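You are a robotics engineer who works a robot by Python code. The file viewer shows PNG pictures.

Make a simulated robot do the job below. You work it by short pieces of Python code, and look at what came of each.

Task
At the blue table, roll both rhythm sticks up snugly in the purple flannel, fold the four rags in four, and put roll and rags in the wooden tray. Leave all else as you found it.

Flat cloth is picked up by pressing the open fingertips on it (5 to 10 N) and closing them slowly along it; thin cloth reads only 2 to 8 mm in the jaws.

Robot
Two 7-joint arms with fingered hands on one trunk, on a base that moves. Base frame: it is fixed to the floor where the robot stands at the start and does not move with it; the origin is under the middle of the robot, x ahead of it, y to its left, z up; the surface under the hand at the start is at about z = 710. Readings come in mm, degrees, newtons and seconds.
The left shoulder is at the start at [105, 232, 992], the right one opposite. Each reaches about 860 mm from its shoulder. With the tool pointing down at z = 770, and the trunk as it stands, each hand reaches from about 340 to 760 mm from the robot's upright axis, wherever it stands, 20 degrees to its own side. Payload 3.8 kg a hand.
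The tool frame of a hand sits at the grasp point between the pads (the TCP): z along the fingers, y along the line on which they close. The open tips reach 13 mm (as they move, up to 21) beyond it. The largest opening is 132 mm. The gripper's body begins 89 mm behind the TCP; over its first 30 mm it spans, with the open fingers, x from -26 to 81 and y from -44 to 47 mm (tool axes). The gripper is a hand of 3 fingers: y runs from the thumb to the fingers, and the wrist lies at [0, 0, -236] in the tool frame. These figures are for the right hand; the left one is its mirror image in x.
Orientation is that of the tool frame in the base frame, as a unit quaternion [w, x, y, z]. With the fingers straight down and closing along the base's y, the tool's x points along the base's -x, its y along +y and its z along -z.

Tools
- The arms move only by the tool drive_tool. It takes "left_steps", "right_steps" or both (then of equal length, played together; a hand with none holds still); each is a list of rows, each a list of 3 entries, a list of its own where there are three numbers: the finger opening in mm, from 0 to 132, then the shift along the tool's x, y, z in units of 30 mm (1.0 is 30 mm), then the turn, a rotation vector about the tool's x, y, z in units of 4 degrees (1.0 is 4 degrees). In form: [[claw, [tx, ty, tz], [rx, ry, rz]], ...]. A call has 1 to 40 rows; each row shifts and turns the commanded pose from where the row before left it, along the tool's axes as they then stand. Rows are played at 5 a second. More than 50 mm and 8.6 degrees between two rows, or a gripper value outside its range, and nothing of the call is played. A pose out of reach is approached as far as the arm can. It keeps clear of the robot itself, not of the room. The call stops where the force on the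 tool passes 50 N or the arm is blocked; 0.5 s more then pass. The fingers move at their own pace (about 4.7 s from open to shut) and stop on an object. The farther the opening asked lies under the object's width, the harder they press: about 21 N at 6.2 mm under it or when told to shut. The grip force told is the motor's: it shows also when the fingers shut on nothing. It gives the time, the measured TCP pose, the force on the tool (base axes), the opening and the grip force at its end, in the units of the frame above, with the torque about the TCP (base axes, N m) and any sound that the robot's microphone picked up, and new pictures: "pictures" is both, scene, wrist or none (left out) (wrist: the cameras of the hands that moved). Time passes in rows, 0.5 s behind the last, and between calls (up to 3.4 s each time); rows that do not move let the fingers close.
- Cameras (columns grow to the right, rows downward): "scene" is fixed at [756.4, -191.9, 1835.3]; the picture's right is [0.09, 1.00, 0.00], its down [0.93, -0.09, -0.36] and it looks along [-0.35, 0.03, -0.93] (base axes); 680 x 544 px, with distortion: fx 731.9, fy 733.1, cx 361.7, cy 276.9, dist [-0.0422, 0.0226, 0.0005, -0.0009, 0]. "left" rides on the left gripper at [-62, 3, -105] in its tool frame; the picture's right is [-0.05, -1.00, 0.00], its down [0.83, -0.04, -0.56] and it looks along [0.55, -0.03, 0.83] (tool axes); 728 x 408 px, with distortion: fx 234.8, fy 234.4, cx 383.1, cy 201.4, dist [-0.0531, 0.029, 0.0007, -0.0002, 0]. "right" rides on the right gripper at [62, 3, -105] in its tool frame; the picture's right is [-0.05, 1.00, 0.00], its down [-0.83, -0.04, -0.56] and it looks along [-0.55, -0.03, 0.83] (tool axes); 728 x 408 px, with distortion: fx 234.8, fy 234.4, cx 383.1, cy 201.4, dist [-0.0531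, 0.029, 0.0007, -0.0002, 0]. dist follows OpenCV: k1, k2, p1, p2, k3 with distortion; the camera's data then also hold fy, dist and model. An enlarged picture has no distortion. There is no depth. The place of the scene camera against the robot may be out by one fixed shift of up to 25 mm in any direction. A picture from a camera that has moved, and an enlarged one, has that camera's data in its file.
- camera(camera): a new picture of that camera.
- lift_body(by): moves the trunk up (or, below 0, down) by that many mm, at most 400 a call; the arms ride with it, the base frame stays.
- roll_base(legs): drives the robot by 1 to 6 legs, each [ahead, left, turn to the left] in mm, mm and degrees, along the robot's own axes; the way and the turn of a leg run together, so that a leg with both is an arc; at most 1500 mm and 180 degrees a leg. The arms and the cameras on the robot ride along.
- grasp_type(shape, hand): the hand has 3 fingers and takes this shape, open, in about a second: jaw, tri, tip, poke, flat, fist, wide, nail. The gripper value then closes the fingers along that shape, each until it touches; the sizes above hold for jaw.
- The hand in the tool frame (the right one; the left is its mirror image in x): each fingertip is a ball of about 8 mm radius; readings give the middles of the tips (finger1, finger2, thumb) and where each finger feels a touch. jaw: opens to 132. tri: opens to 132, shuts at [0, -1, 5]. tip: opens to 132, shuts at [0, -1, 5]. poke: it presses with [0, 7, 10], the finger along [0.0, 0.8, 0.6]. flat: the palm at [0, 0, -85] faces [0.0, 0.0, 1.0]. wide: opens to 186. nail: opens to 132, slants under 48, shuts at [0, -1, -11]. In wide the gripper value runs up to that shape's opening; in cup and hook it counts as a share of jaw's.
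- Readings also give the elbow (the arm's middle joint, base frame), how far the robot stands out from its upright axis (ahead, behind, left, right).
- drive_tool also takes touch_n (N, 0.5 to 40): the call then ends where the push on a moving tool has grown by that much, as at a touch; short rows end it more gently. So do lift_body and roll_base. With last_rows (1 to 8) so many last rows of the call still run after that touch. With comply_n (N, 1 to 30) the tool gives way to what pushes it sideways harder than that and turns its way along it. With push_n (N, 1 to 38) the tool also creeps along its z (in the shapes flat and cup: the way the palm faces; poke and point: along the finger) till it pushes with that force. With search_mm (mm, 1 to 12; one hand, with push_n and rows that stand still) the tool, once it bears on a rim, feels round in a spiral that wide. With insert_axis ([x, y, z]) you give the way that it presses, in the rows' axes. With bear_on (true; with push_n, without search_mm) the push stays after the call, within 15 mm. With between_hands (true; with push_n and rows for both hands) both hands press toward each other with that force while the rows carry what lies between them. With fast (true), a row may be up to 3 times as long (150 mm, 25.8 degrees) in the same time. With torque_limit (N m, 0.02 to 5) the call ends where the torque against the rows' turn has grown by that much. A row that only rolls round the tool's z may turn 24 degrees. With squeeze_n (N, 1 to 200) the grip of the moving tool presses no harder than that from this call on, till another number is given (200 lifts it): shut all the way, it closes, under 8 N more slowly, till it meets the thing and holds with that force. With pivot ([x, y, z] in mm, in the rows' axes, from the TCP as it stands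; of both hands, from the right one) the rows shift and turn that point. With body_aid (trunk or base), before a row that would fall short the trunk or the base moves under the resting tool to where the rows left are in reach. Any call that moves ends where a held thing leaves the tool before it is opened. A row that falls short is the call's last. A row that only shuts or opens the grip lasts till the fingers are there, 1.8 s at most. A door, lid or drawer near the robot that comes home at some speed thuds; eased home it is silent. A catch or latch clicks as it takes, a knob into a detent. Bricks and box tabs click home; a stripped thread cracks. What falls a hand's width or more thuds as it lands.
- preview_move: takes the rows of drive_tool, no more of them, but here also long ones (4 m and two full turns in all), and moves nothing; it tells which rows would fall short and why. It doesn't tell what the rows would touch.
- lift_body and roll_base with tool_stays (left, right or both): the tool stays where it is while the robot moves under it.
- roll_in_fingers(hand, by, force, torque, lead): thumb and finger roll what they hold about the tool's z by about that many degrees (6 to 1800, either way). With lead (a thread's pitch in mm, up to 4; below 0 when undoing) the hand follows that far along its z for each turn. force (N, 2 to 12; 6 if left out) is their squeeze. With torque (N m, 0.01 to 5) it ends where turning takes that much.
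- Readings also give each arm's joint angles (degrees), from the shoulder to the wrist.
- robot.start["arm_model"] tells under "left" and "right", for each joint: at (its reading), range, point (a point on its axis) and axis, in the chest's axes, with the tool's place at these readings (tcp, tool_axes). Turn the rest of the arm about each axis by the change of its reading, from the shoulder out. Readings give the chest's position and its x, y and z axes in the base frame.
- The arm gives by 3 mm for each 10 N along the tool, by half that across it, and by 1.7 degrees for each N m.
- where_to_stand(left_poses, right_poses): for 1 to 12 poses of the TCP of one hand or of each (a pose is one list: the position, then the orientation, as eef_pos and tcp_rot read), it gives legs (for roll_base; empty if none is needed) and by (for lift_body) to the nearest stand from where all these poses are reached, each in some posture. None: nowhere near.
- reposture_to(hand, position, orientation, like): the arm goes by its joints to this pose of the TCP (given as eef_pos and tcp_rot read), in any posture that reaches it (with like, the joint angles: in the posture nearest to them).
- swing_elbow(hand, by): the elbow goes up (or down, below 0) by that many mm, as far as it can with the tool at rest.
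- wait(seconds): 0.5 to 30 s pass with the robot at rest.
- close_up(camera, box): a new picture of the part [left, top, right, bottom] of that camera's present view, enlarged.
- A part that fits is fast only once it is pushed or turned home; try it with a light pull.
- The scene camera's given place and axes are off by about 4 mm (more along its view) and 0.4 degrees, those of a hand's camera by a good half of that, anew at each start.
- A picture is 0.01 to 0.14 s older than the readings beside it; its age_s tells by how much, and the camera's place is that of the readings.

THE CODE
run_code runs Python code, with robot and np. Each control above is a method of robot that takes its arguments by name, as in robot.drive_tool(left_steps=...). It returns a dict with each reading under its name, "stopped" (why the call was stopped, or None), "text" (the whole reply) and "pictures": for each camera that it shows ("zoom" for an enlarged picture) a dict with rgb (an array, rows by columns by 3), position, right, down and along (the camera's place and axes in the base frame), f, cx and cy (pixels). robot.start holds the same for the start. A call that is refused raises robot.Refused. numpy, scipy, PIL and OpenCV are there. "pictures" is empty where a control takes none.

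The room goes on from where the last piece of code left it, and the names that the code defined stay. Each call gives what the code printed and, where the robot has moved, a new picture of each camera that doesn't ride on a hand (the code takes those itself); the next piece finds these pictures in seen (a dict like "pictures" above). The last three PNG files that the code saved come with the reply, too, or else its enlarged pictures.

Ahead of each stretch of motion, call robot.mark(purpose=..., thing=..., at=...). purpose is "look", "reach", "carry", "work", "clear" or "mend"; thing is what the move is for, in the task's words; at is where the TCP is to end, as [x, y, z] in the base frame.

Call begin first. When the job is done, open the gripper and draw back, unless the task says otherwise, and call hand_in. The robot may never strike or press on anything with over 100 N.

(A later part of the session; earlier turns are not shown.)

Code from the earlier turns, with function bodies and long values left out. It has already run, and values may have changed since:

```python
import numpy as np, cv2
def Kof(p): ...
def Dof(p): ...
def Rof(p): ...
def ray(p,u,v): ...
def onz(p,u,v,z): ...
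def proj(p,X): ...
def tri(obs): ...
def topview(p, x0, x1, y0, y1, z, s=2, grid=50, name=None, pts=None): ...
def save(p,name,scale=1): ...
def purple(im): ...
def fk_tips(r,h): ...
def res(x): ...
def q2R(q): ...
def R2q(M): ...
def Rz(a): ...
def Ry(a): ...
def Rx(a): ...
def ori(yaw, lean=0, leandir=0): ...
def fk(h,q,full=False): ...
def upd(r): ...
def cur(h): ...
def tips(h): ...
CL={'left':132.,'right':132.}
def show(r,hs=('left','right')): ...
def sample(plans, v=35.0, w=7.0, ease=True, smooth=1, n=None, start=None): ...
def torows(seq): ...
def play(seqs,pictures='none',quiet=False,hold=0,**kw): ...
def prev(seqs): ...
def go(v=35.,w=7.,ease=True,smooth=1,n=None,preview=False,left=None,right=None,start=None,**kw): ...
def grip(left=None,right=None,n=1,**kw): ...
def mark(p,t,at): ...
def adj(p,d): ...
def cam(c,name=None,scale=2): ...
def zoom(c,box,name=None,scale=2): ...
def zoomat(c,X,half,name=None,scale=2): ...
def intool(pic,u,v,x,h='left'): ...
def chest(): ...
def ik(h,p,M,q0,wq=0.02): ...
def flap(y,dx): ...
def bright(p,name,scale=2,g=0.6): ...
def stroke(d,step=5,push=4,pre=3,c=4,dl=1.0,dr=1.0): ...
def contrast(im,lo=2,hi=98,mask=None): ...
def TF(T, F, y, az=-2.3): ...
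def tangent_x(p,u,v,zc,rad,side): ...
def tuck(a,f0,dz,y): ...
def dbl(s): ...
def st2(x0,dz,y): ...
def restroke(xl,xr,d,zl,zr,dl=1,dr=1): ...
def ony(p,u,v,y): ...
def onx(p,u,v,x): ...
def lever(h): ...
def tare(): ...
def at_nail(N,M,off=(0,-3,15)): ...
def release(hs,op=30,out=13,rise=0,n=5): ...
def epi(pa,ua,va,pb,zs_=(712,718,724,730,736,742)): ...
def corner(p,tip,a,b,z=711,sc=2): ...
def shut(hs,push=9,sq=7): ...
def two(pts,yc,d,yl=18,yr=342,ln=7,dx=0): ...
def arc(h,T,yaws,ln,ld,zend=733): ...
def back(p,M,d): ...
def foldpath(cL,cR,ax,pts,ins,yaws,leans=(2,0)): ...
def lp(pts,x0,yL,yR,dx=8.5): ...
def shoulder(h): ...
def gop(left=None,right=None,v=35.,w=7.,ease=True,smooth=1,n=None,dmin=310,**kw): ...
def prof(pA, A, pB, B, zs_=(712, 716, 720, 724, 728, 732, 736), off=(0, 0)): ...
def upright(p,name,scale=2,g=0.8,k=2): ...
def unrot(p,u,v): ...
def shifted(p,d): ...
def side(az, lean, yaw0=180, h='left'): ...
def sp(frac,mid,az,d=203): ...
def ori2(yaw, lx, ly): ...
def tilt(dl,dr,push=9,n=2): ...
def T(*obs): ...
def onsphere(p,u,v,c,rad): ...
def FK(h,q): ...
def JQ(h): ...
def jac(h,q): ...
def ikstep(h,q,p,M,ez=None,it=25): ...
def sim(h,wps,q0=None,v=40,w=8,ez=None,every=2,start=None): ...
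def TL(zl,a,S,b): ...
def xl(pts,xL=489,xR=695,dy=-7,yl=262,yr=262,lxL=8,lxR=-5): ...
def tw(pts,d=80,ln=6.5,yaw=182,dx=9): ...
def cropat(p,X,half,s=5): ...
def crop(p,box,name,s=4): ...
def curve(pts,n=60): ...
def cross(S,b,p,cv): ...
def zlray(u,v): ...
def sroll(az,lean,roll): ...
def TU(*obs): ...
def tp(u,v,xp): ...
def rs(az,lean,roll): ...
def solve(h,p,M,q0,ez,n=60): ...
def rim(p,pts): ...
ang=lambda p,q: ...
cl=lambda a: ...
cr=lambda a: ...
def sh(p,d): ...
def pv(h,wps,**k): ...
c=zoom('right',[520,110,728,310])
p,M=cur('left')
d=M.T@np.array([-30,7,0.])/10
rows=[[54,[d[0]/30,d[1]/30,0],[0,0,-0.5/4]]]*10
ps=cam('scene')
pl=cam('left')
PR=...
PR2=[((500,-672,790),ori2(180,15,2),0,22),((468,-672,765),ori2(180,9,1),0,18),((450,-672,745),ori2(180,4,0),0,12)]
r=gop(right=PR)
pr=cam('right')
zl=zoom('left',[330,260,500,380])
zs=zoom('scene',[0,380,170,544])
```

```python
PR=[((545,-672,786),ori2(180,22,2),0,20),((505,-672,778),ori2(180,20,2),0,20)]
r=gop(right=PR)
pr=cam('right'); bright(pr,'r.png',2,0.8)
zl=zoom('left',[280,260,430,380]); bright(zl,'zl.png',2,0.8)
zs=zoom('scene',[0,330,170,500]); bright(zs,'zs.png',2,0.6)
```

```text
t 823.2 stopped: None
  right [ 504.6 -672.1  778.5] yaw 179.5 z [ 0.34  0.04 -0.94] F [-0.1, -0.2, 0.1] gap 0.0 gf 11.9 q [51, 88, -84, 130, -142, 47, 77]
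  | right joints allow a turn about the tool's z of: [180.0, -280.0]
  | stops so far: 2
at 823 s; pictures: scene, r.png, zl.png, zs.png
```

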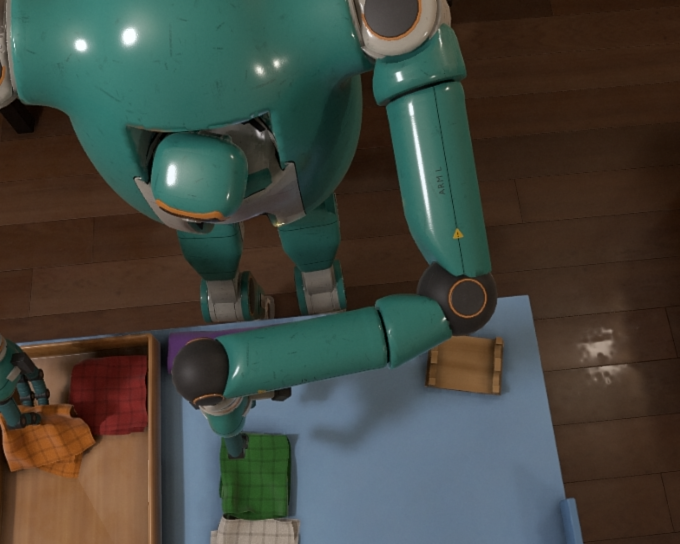

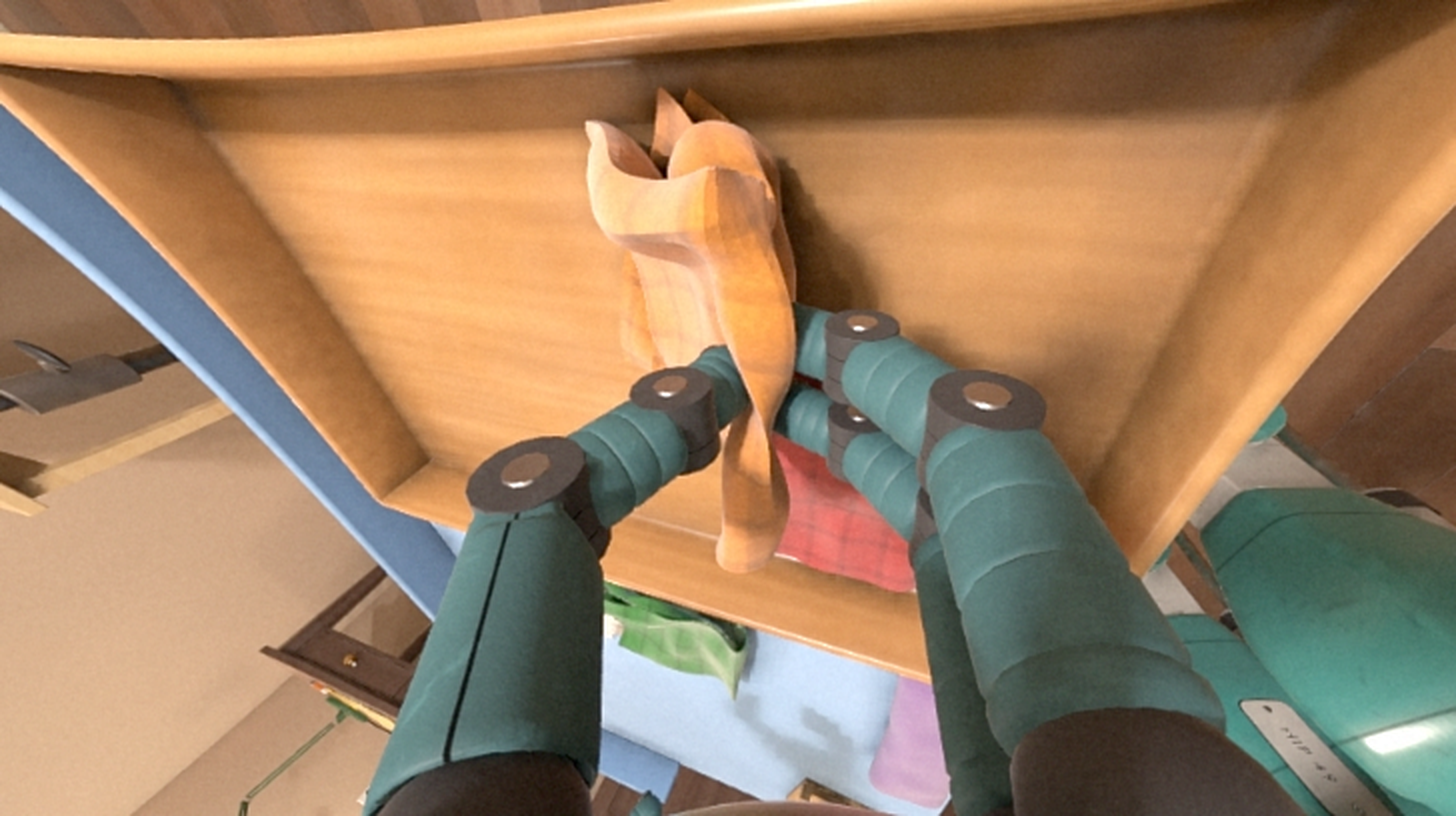

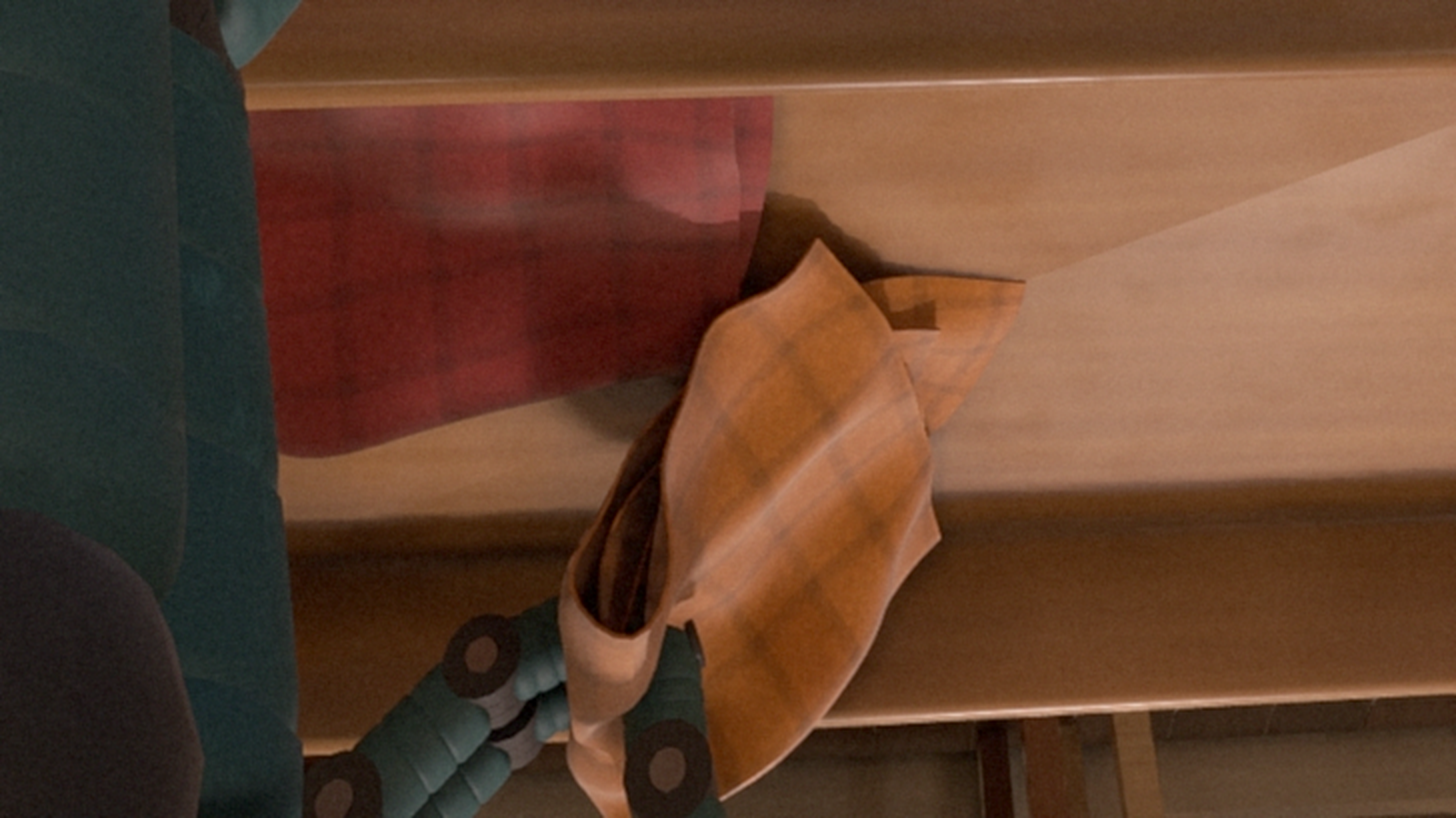

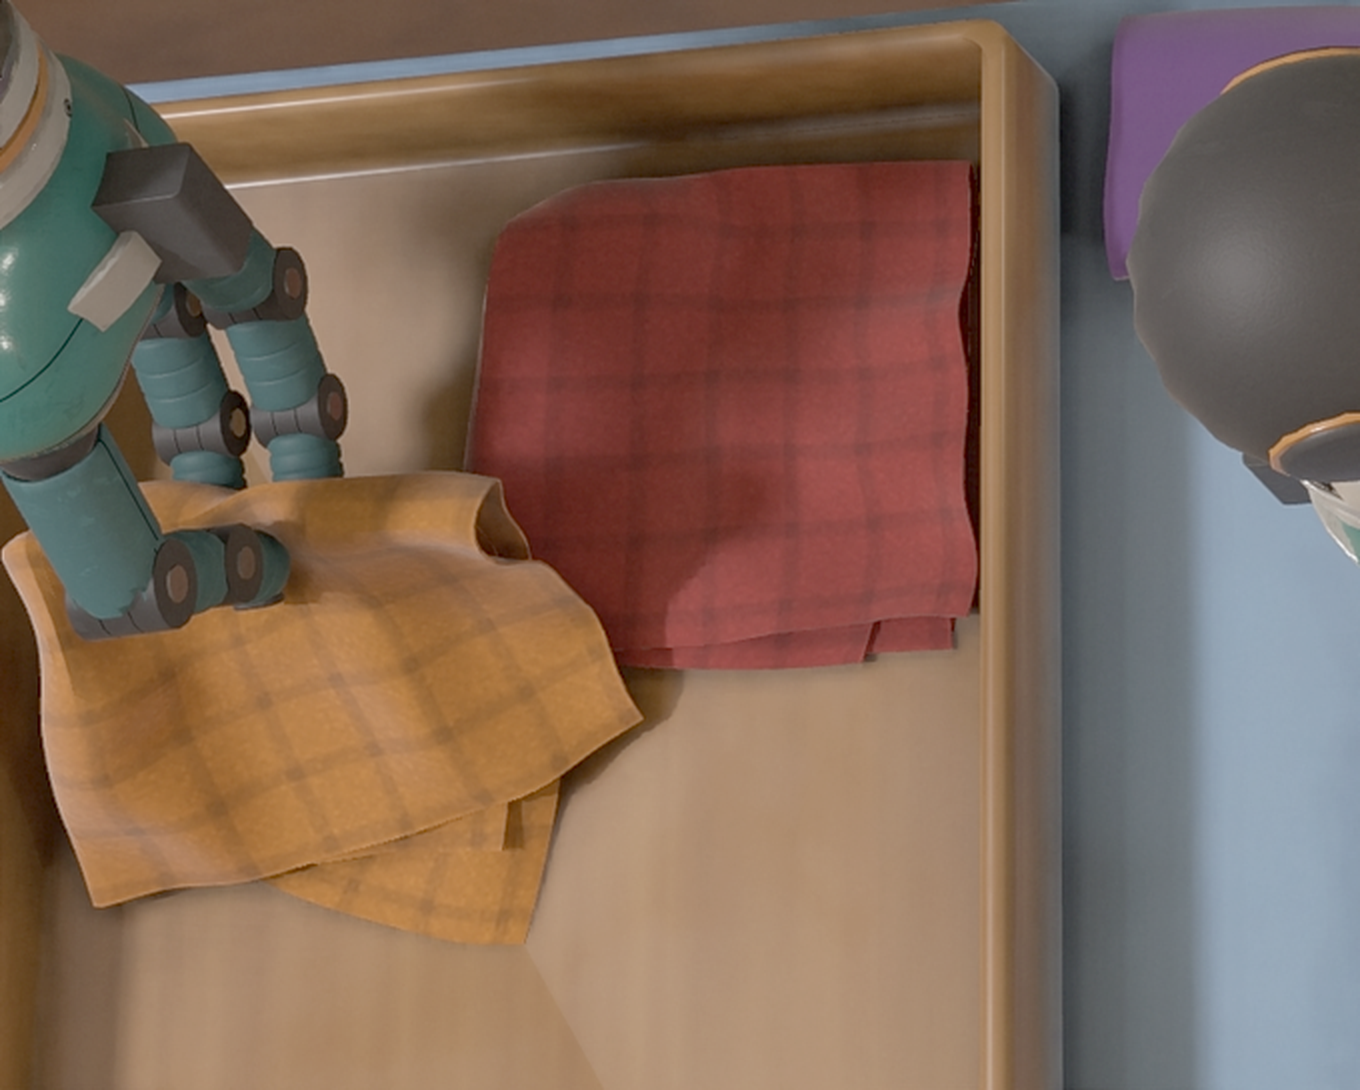

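```python
PR=[((475,-673,765),ori2(180,12,1),0,16),((449,-674,748),ori2(180,4,0),0,12)]
r=gop(right=PR)
pr=cam('right'); bright(pr,'r.png',2,0.8)
zl=zoom('left',[260,260,410,380]); bright(zl,'zl.png',2,0.8)
zs=zoom('scene',[0,330,170,500]); bright(zs,'zs.png',2,0.6)
```

```text
t 824.9 stopped: None
  right [ 449.2 -673.6  747.6] yaw -180.0 z [ 0.07 -0.   -1.  ] F [0.0, -0.5, 0.6] gap 0.0 gf 11.9 q [53, 85, -88, 126, -125, 53, 67]
  | right joints allow a turn about the tool's z of: [110.0, -260.0]
  | stops so far: 2
at 825 s; pictures: scene, r.png, zl.png, zs.png
```

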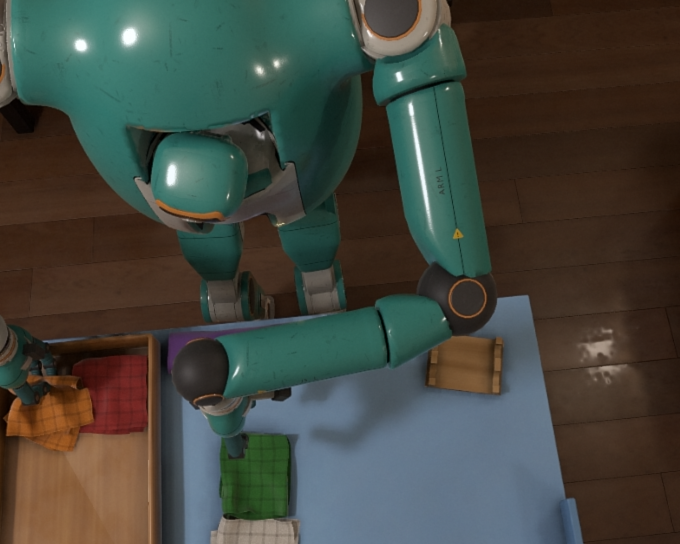

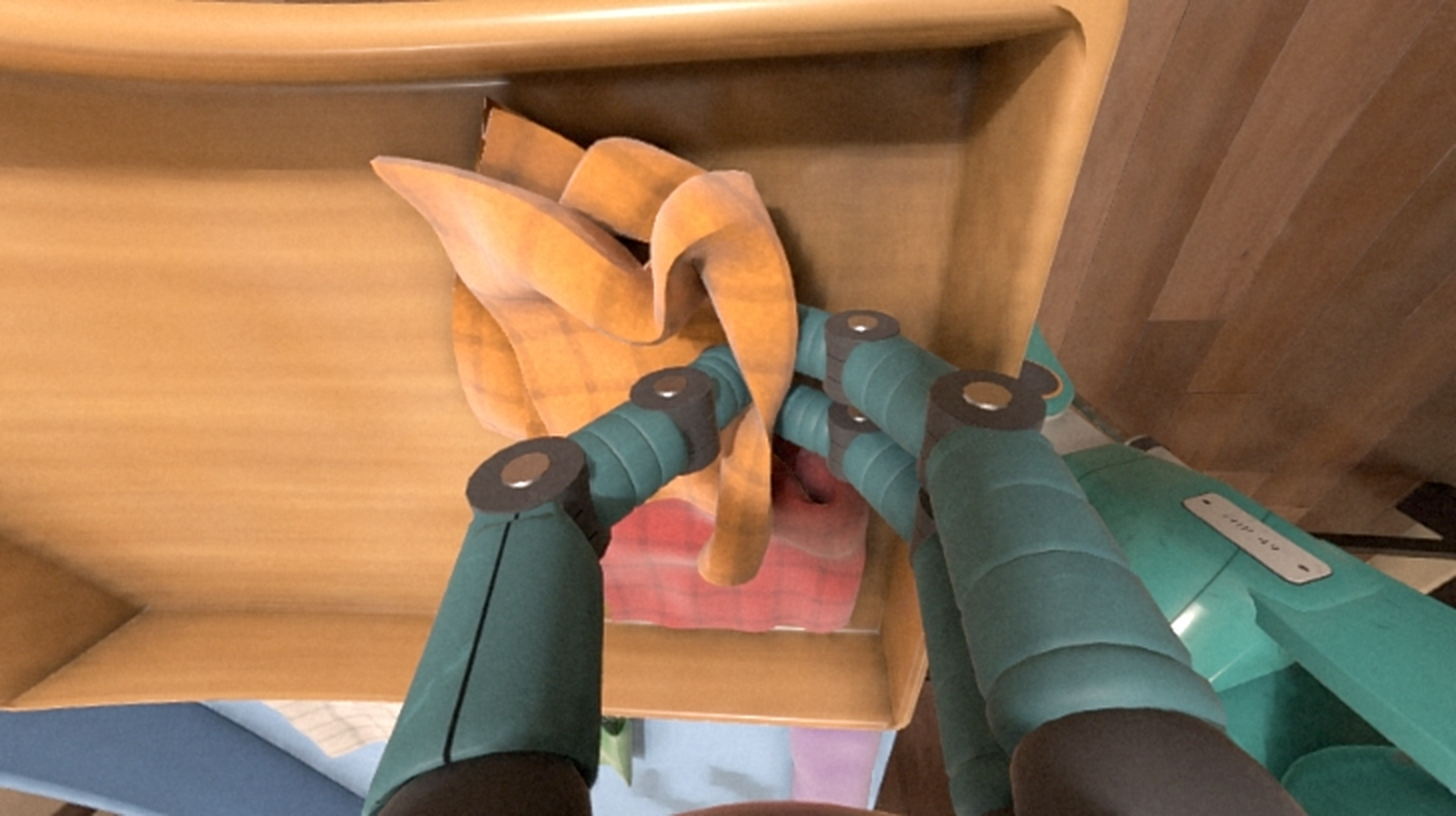

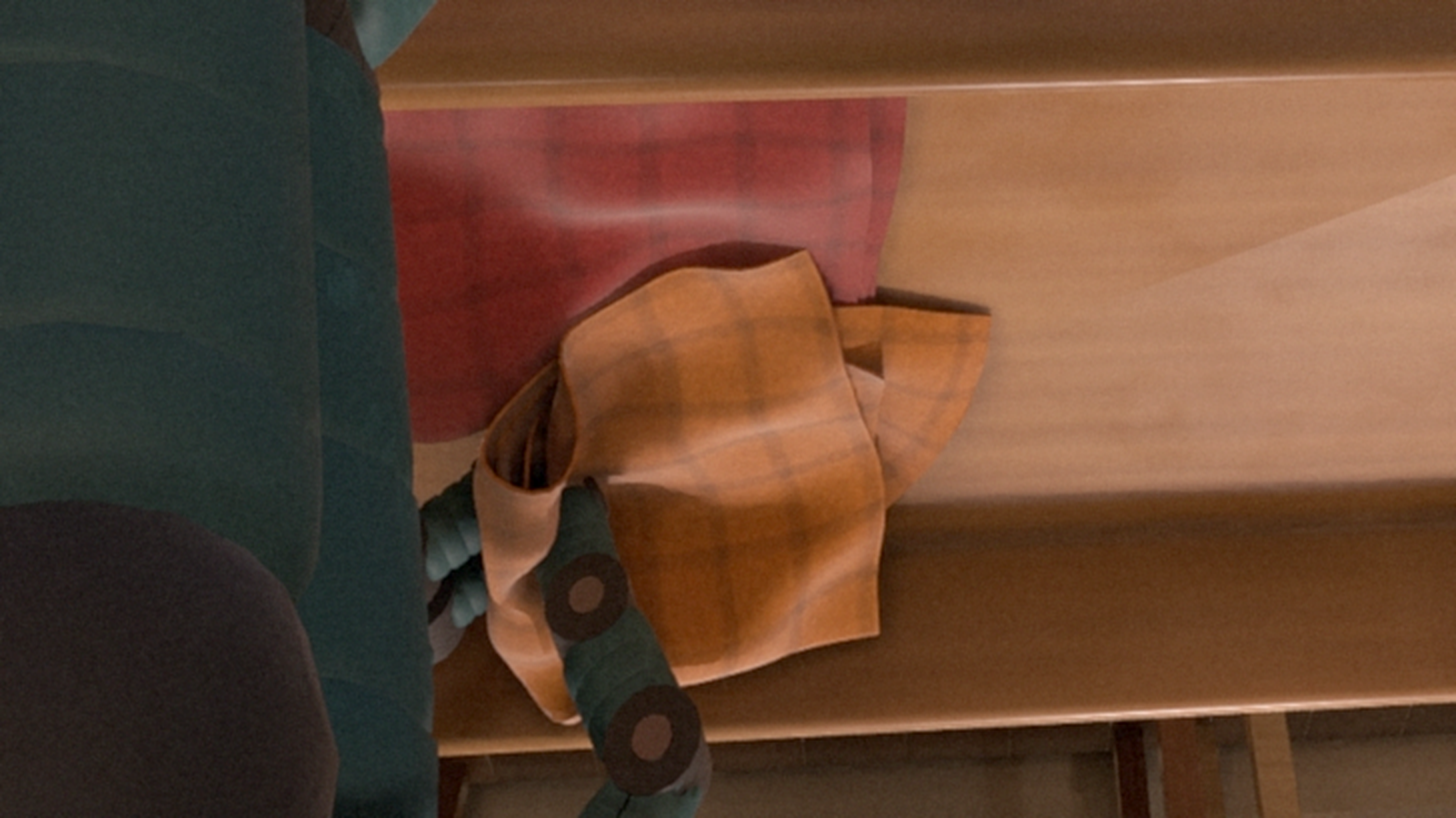

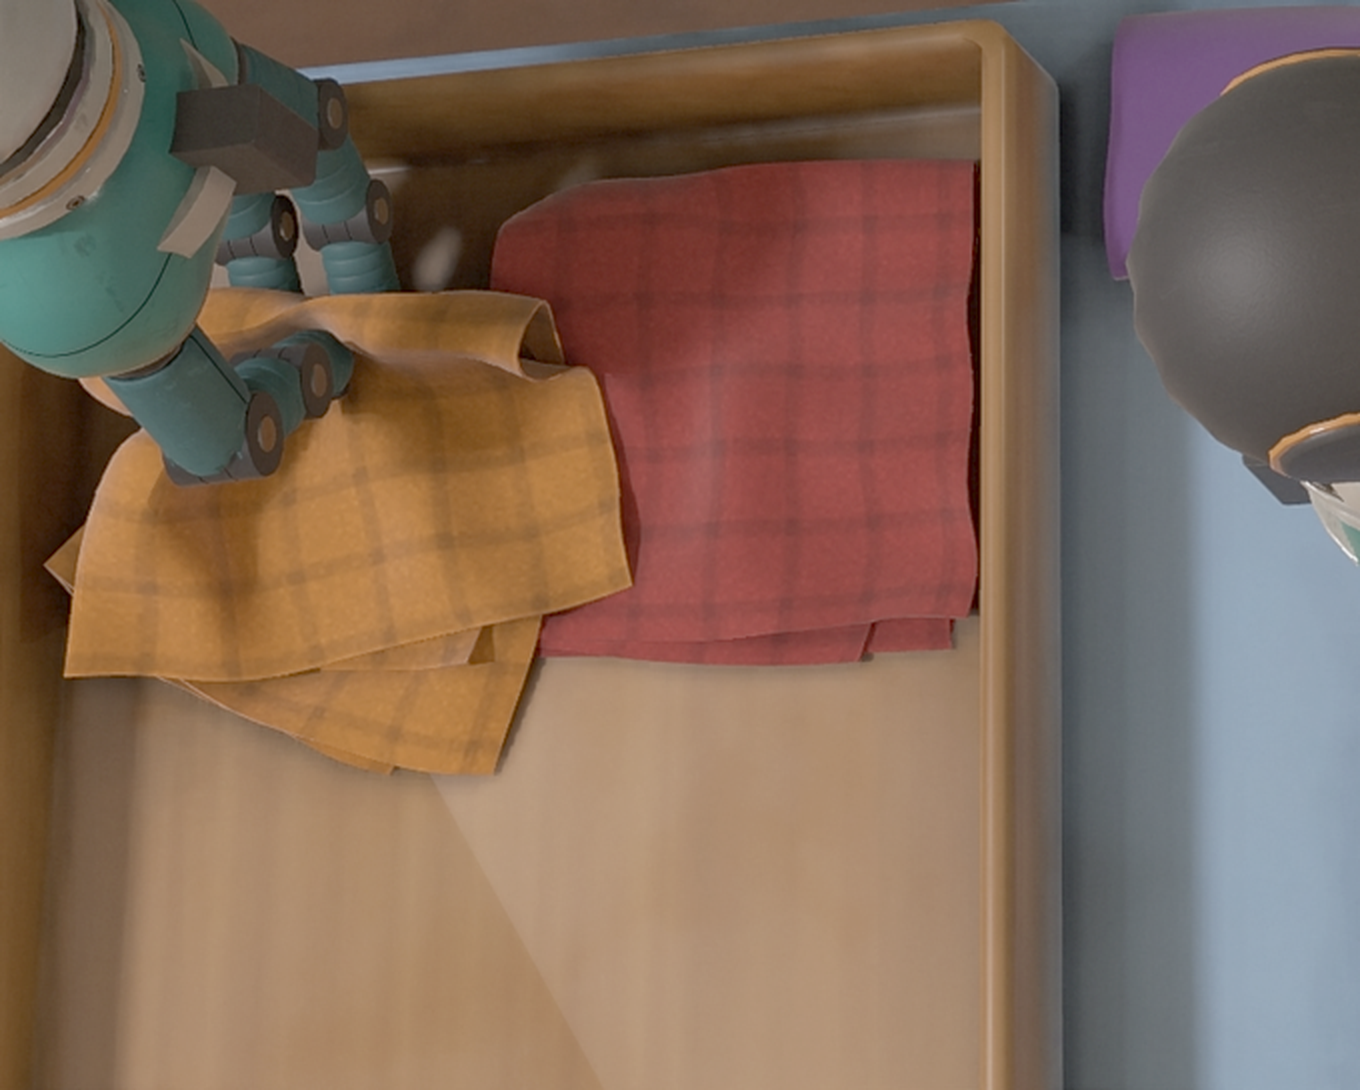

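```python
r=gop(right=[((447,-674,743),ori2(180,4,0),0,8)])
mark('clear','orange rag',[480,-680,815])
r=grip(None,16,n=2)
r=gop(right=[((449,-674,775),ori2(180,2,0),18,20),((490,-690,825),ori2(180,0,0),30,25)])
pr=cam('right'); bright(pr,'r.png',2,0.8)
z1=zoom('right',[290,60,480,220]); bright(z1,'z1.png',2,0.9)
zl=zoom('left',[260,260,410,380]); bright(zl,'zl.png',2,0.8)
zs=zoom('scene',[0,330,170,500]); bright(zs,'zs.png',2,0.6)
```

```text
t 825.4 stopped: None
  right [ 447.5 -673.8  743.2] yaw 179.9 z [ 0.07 -0.   -1.  ] F [-0.1, -0.2, 0.6] gap 0.0 gf 11.9 q [52, 84, -88, 126, -126, 53, 67]
  | right joints allow a turn about the tool's z of: [110.0, -270.0]
  | stops so far: 2
t 826.6 stopped: None
  right [ 447.8 -673.9  743.3] yaw 179.9 z [ 0.07 -0.   -1.  ] F [1.1, -0.1, 0.8] gap 15.8 gf 0.0 q [52, 84, -88, 126, -126, 53, 67]
  | left_mean force: [0.47, -0.19, -0.01]
  | right_mean force: [0.42, -0.16, 0.59]
  | right_touch: [[10.4, 44.4, -20.1], [-11.7, 44.9, -18.9], -]
  | right joints allow a turn about the tool's z of: [110.0, -270.0]
  | stops so far: 2
t 828.3 stopped: None
  right [ 489.6 -690.1  825.1] yaw -179.7 z [ 0.01  0.01 -1.  ] F [0.0, -0.5, 0.4] gap 29.4 gf 0.1 q [65, 91, -85, 124, -102, 60, 51]
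  | right joints allow a turn about the tool's z of: [120.0, -220.0]
  | stops so far: 2
at 828 s; pictures: scene, z1.png, zl.png, zs.png
```

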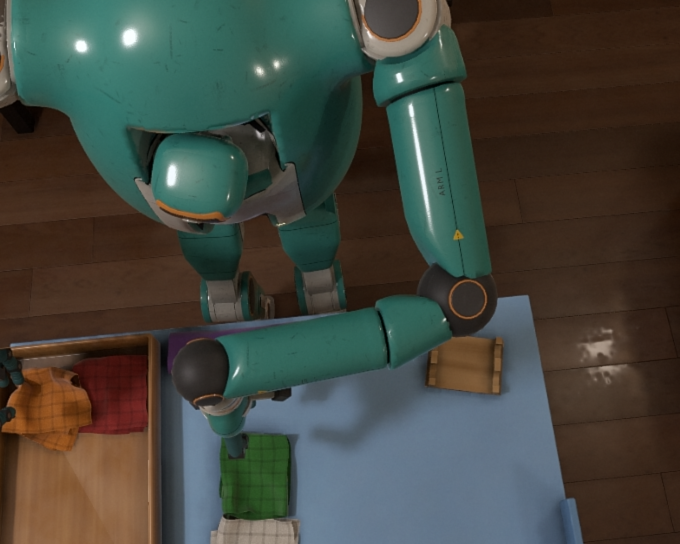

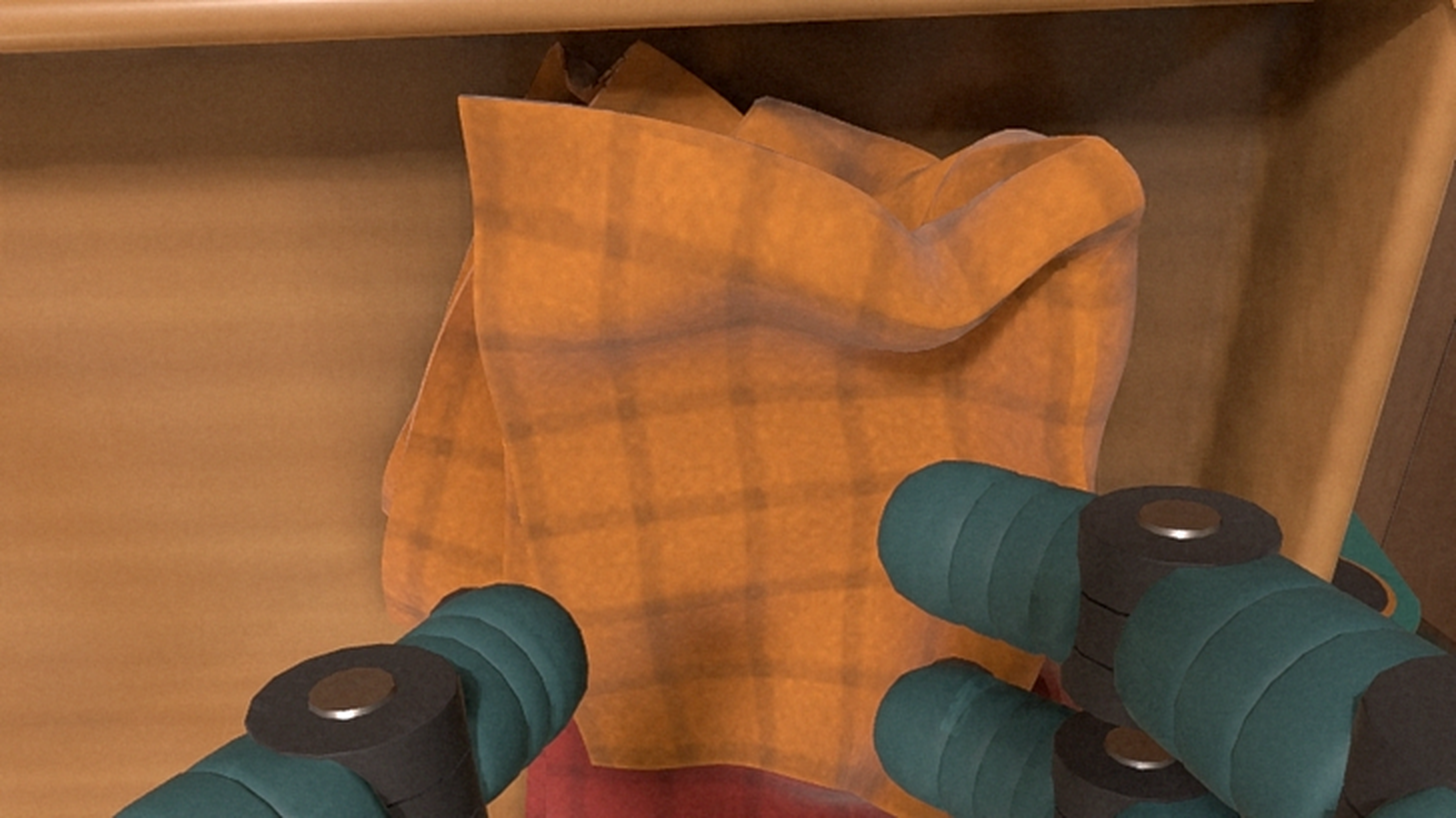

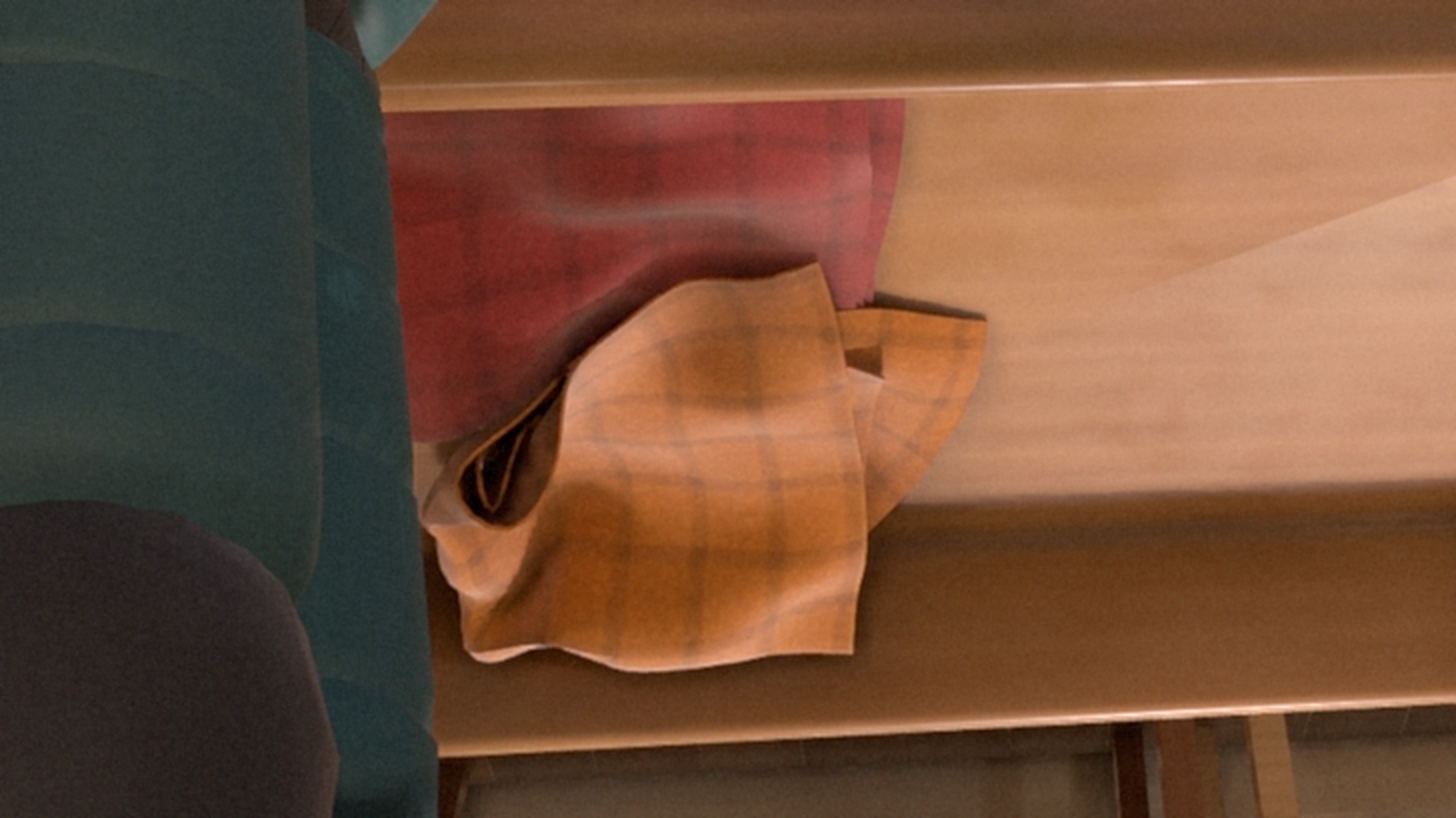

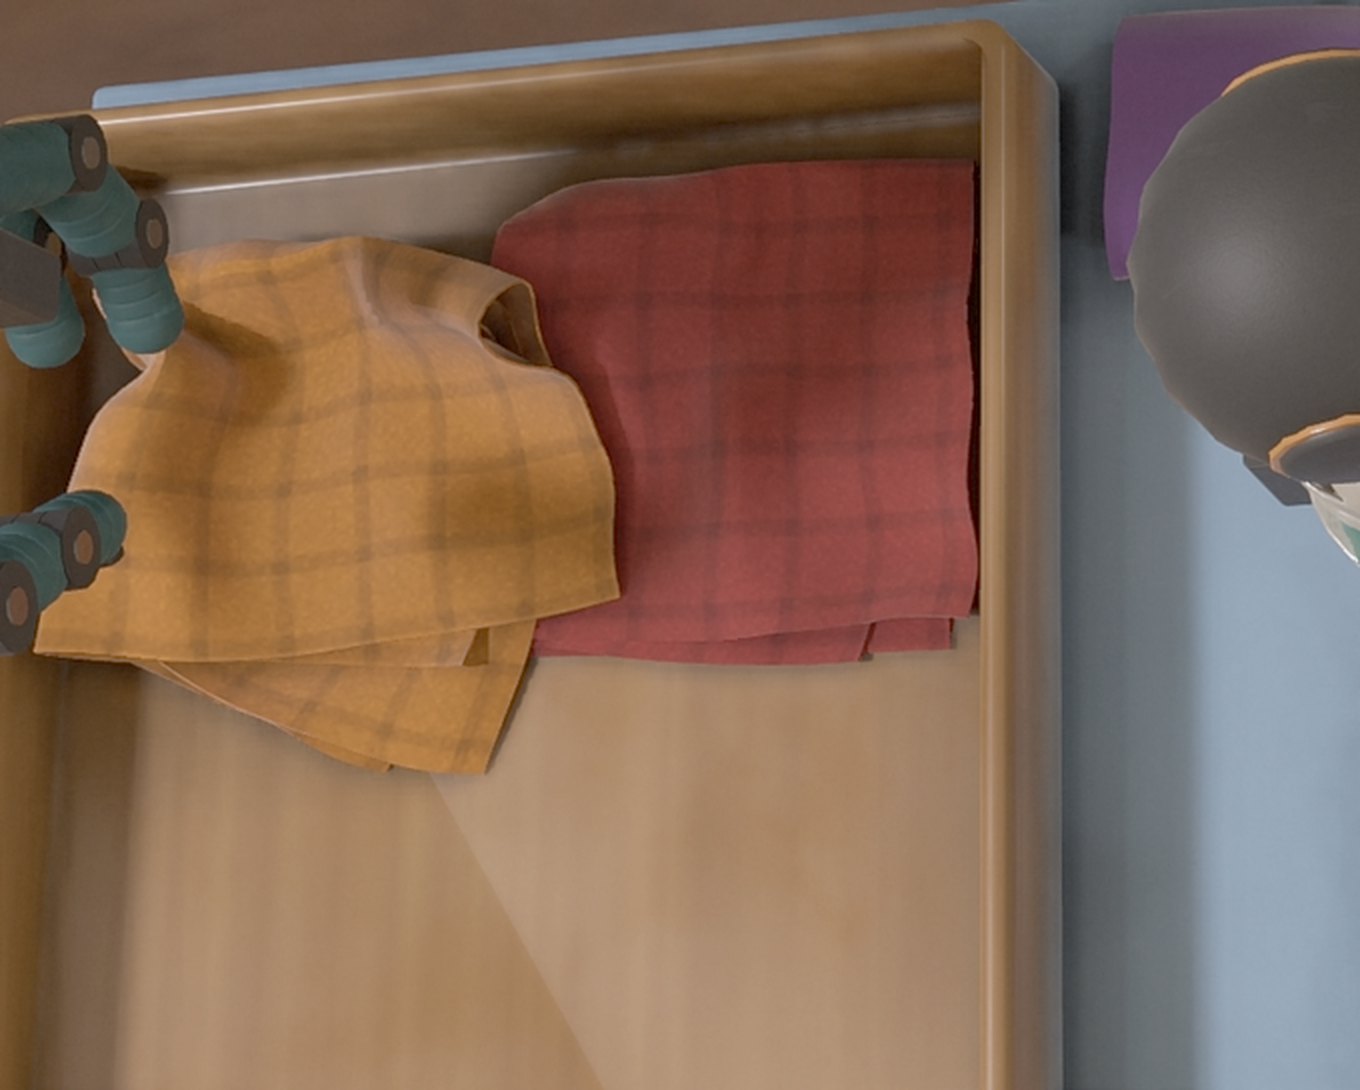

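```python
zz=sh(zs,(5,-13,0))
for n,a,b in [('top +y',(620,598),(592,765)),('top -y',(35,652),(460,97)),('4th',(390,770),(388,515))]:
    print(n,T((zz,*a),(z1,*b)))
for n,a,b in [('top +y',(620,598),(818,264)),('top -y',(35,652),(853,654)),('3rd',(486,772),(987,320)),('2nd',(465,665),(884,378)),('nose +y',(525,280),(490,525))]:
    print('L',n,T((sh(zs,(0,-7,0)),*a),(zl,*b)))
for z in (740,750,760): print([onz(zl,u/2,v/2,z).round() for u,v in [(480,660),(630,670),(425,520)]],[onz(z1,u/2,v/2,z).round() for u,v in [(1100,140),(920,345)]])
```

```text
top +y (array([ 522.3, -602.6,  719.7]), [0.5, 0.5])
top -y (array([ 524.8, -734.4,  735.5]), [0.7, 0.7])
4th (array([ 556.8, -659.4,  711.4]), [0.6, 0.6])
L top +y (array([ 517.4, -593.6,  729.3]), [2.3, 2.3])
L top -y (array([ 520.4, -719.6,  753.5]), [2.6, 2.6])
L 3rd (array([ 554. , -626.3,  723.3]), [2.2, 2.2])
L 2nd (array([ 530.7, -627.1,  736.1]), [2.3, 2.3])
L nose +y (array([ 454.8, -599.9,  778.9]), [1.3, 1.3])
[array([ 418., -747.,  740.]), array([ 456., -757.,  740.]), array([ 418., -675.,  740.])] [array([ 433., -725.,  740.]), array([ 457., -697.,  740.])]
[array([ 425., -724.,  750.]), array([ 460., -733.,  750.]), array([ 425., -655.,  750.])] [array([ 436., -727.,  750.]), array([ 459., -700.,  750.])]
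[array([ 431., -700.,  760.]), array([ 465., -708.,  760.]), array([ 432., -635.,  760.])] [array([ 438., -728.,  760.]), array([ 460., -703.,  760.])]
at 828 s; pictures: none, as the robot has not moved
```

```python
mark('mend','orange rag, spread the top layer',[470,-629,737])
r=gop(right=[((468,-635,800),ori2(180,0,0),40,25),((469,-630,770),ori2(180,0,0),40,14)])
z1=zoom('right',[270,80,490,280]); bright(z1,'z1.png',2,0.9)
zl=zoom('left',[260,260,410,380]); bright(zl,'zl.png',2,0.8)
```

```text
t 829.7 stopped: None
  right [ 468.1 -629.9  769.2] yaw 179.8 z [-0.01 -0.   -1.  ] F [0.0, -0.2, 0.5] gap 39.0 gf 0.0 q [60, 79, -86, 126, -115, 62, 67]
  | right joints allow a turn about the tool's z of: [110.0, -260.0]
  | stops so far: 2
at 830 s; pictures: scene, z1.png, zl.png
```

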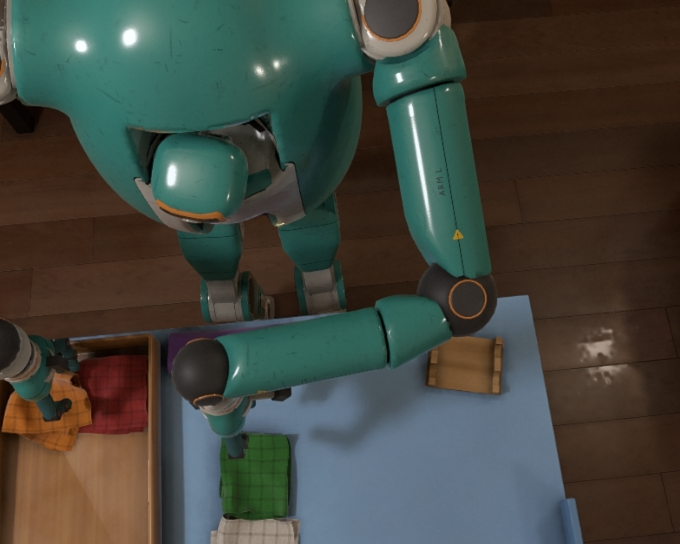

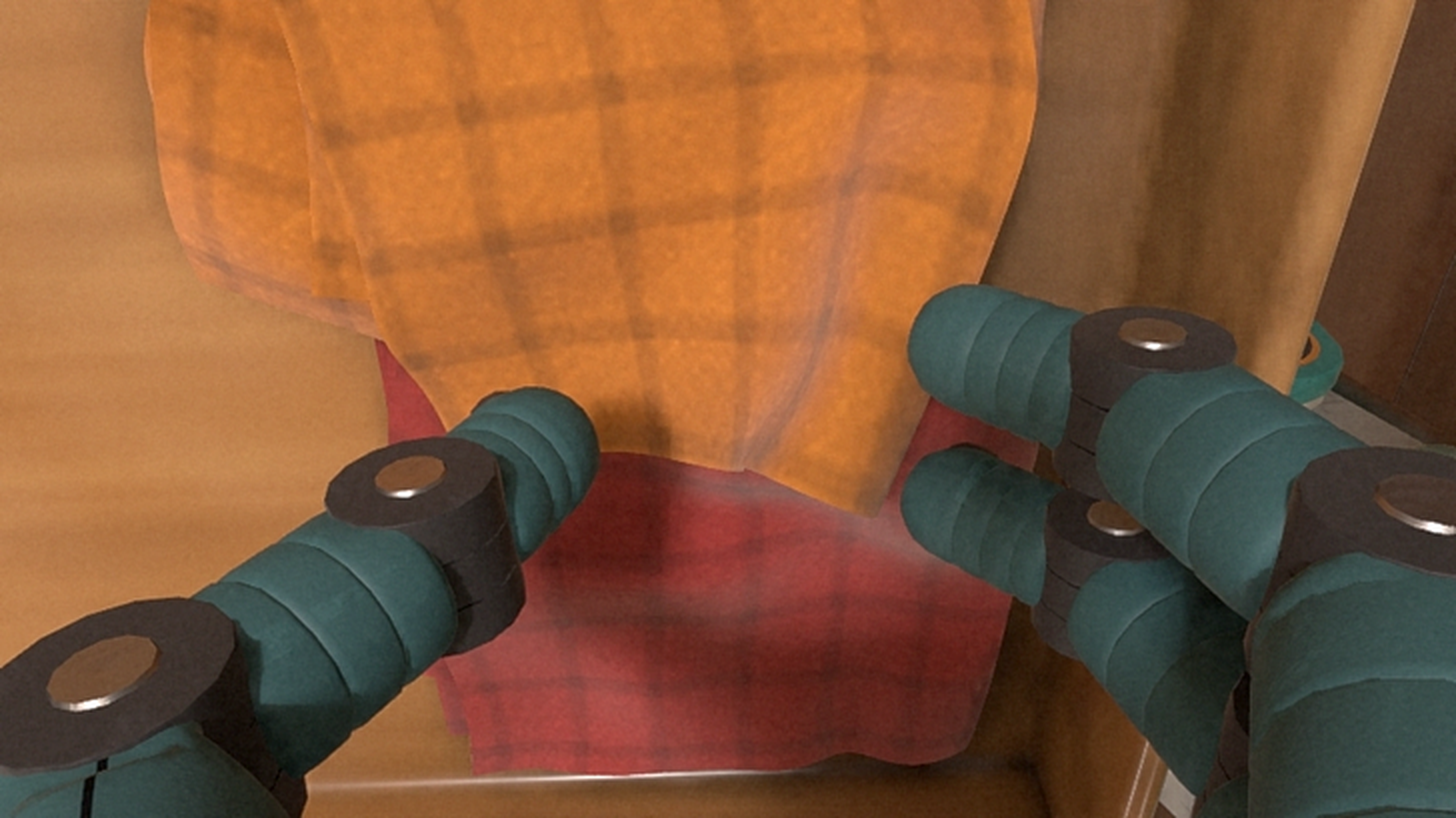

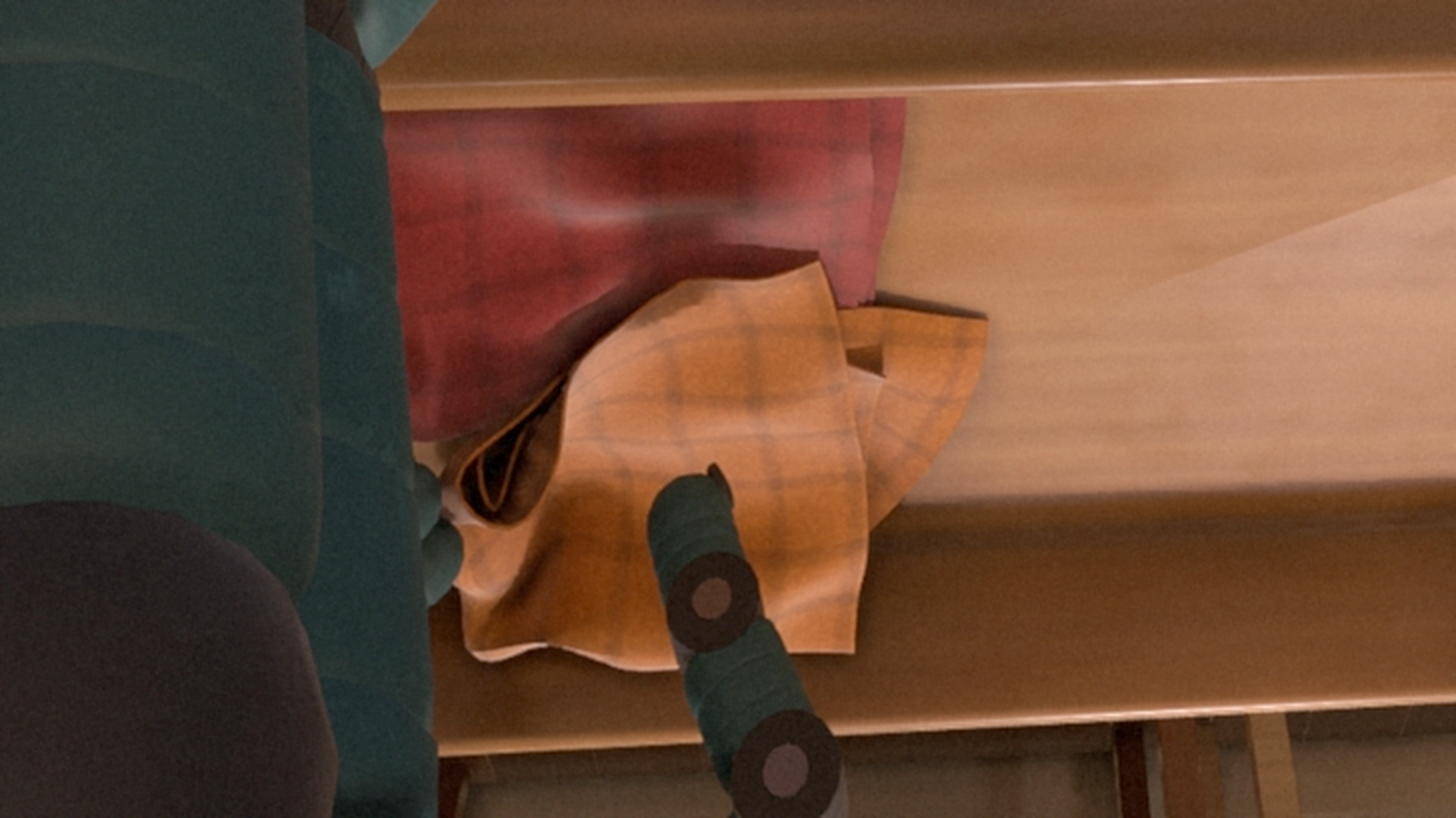

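```python
for n,u,v,z in [('3rd',190,265,722),('4th',148,70,719),('2nd',312,295,733),('top end edge',375,330,732),('top end edge',440,420,729),('top +y edge',600,452,735),('top +y edge',745,470,742),('3rd edge',375,338,726),('red end',385,430,722),('red end',440,680,720)]:
    print(n,onz(z1,u/2,v/2,z).round())
W=[((500,-628,795),ori2(160,0,0),38,25),((535,-626,775),ori2(125,0,0),36,25),((535,-626,740),ori2(120,0,0),36,15)]
sim('right',W,every=3)
```

```text
3rd [ 558. -643.  722.]
4th [ 555. -672.  719.]
2nd [ 534. -641.  733.]
top end edge [ 526. -634.  732.]
top end edge [ 521. -616.  729.]
top +y edge [ 493. -611.  735.]
top +y edge [ 468. -610.  742.]
3rd edge [ 529. -630.  726.]
red end [ 534. -610.  722.]
red end [ 540. -545.  720.]
0 [  60   79  -86  126 -115   62   67] elbow [ 346. -854. 1159.] margin 18 j 4
3 [  62   78  -82  123 -109   64   82] elbow [ 353. -851. 1164.] margin 21 j 4
6 [  61   75  -80  117 -108   65  101] elbow [ 363. -844. 1152.] margin 26 j 4
9 [  59   71  -79  112 -109   65  115] elbow [ 371. -835. 1134.] margin 32 j 4
11 [  58   69  -80  109 -111   63  118] elbow [ 373. -831. 1121.] margin 34 j 4
at 830 s; pictures: none, as the robot has not moved
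```

```python
mark('mend','orange rag, bring the corners together',[533,-634,737])
W=[((495,-632,790),ori2(162,0,0),38,25),((532,-634,768),ori2(124,0,0),36,25),((532.5,-634.5,739),ori2(120,0,0),36,14)]
r=gop(right=W,w=8)
tare()
r=grip(None,36,n=4,push_n=5,squeeze_n=10); print(lever('right')); print(tips('right'))
z1=zoom('right',[270,80,490,280]); bright(z1,'z1.png',2,0.9)
zl=zoom('left',[280,250,430,370]); bright(zl,'zl.png',2,0.8)
```

```text
t 832.3 stopped: None
  right [ 533.1 -635.   739. ] yaw 120.0 z [ 0. -0. -1.] F [0.2, -0.4, 0.5] gap 36.1 gf 0.1 q [58, 70, -81, 110, -111, 62, 117]
  | right joints allow a turn about the tool's z of: [60.0, -300.0]
  | stops so far: 2
t 833.4 stopped: None
  right [ 532.7 -634.3  733.4] yaw 120.1 z [ 0. -0. -1.] F [-0.3, -0.3, 2.6] gap 36.1 gf 0.1 q [57, 70, -81, 109, -111, 62, 117]
  | left_mean force: [0.25, -0.11, -0.17]
  | right_mean force: [-0.06, -0.26, 0.65]
  | right joints allow a turn about the tool's z of: [60.0, -300.0]
  | stops so far: 2
Fz 2.6 lever y -7 x -5
[[ 508.66619243 -617.97253822  727.31805252]
 [ 529.8679447  -605.89687517  728.25296565]
 [ 546.54447289 -657.14779597  729.26614107]]
at 833 s; pictures: scene, z1.png, zl.png
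```

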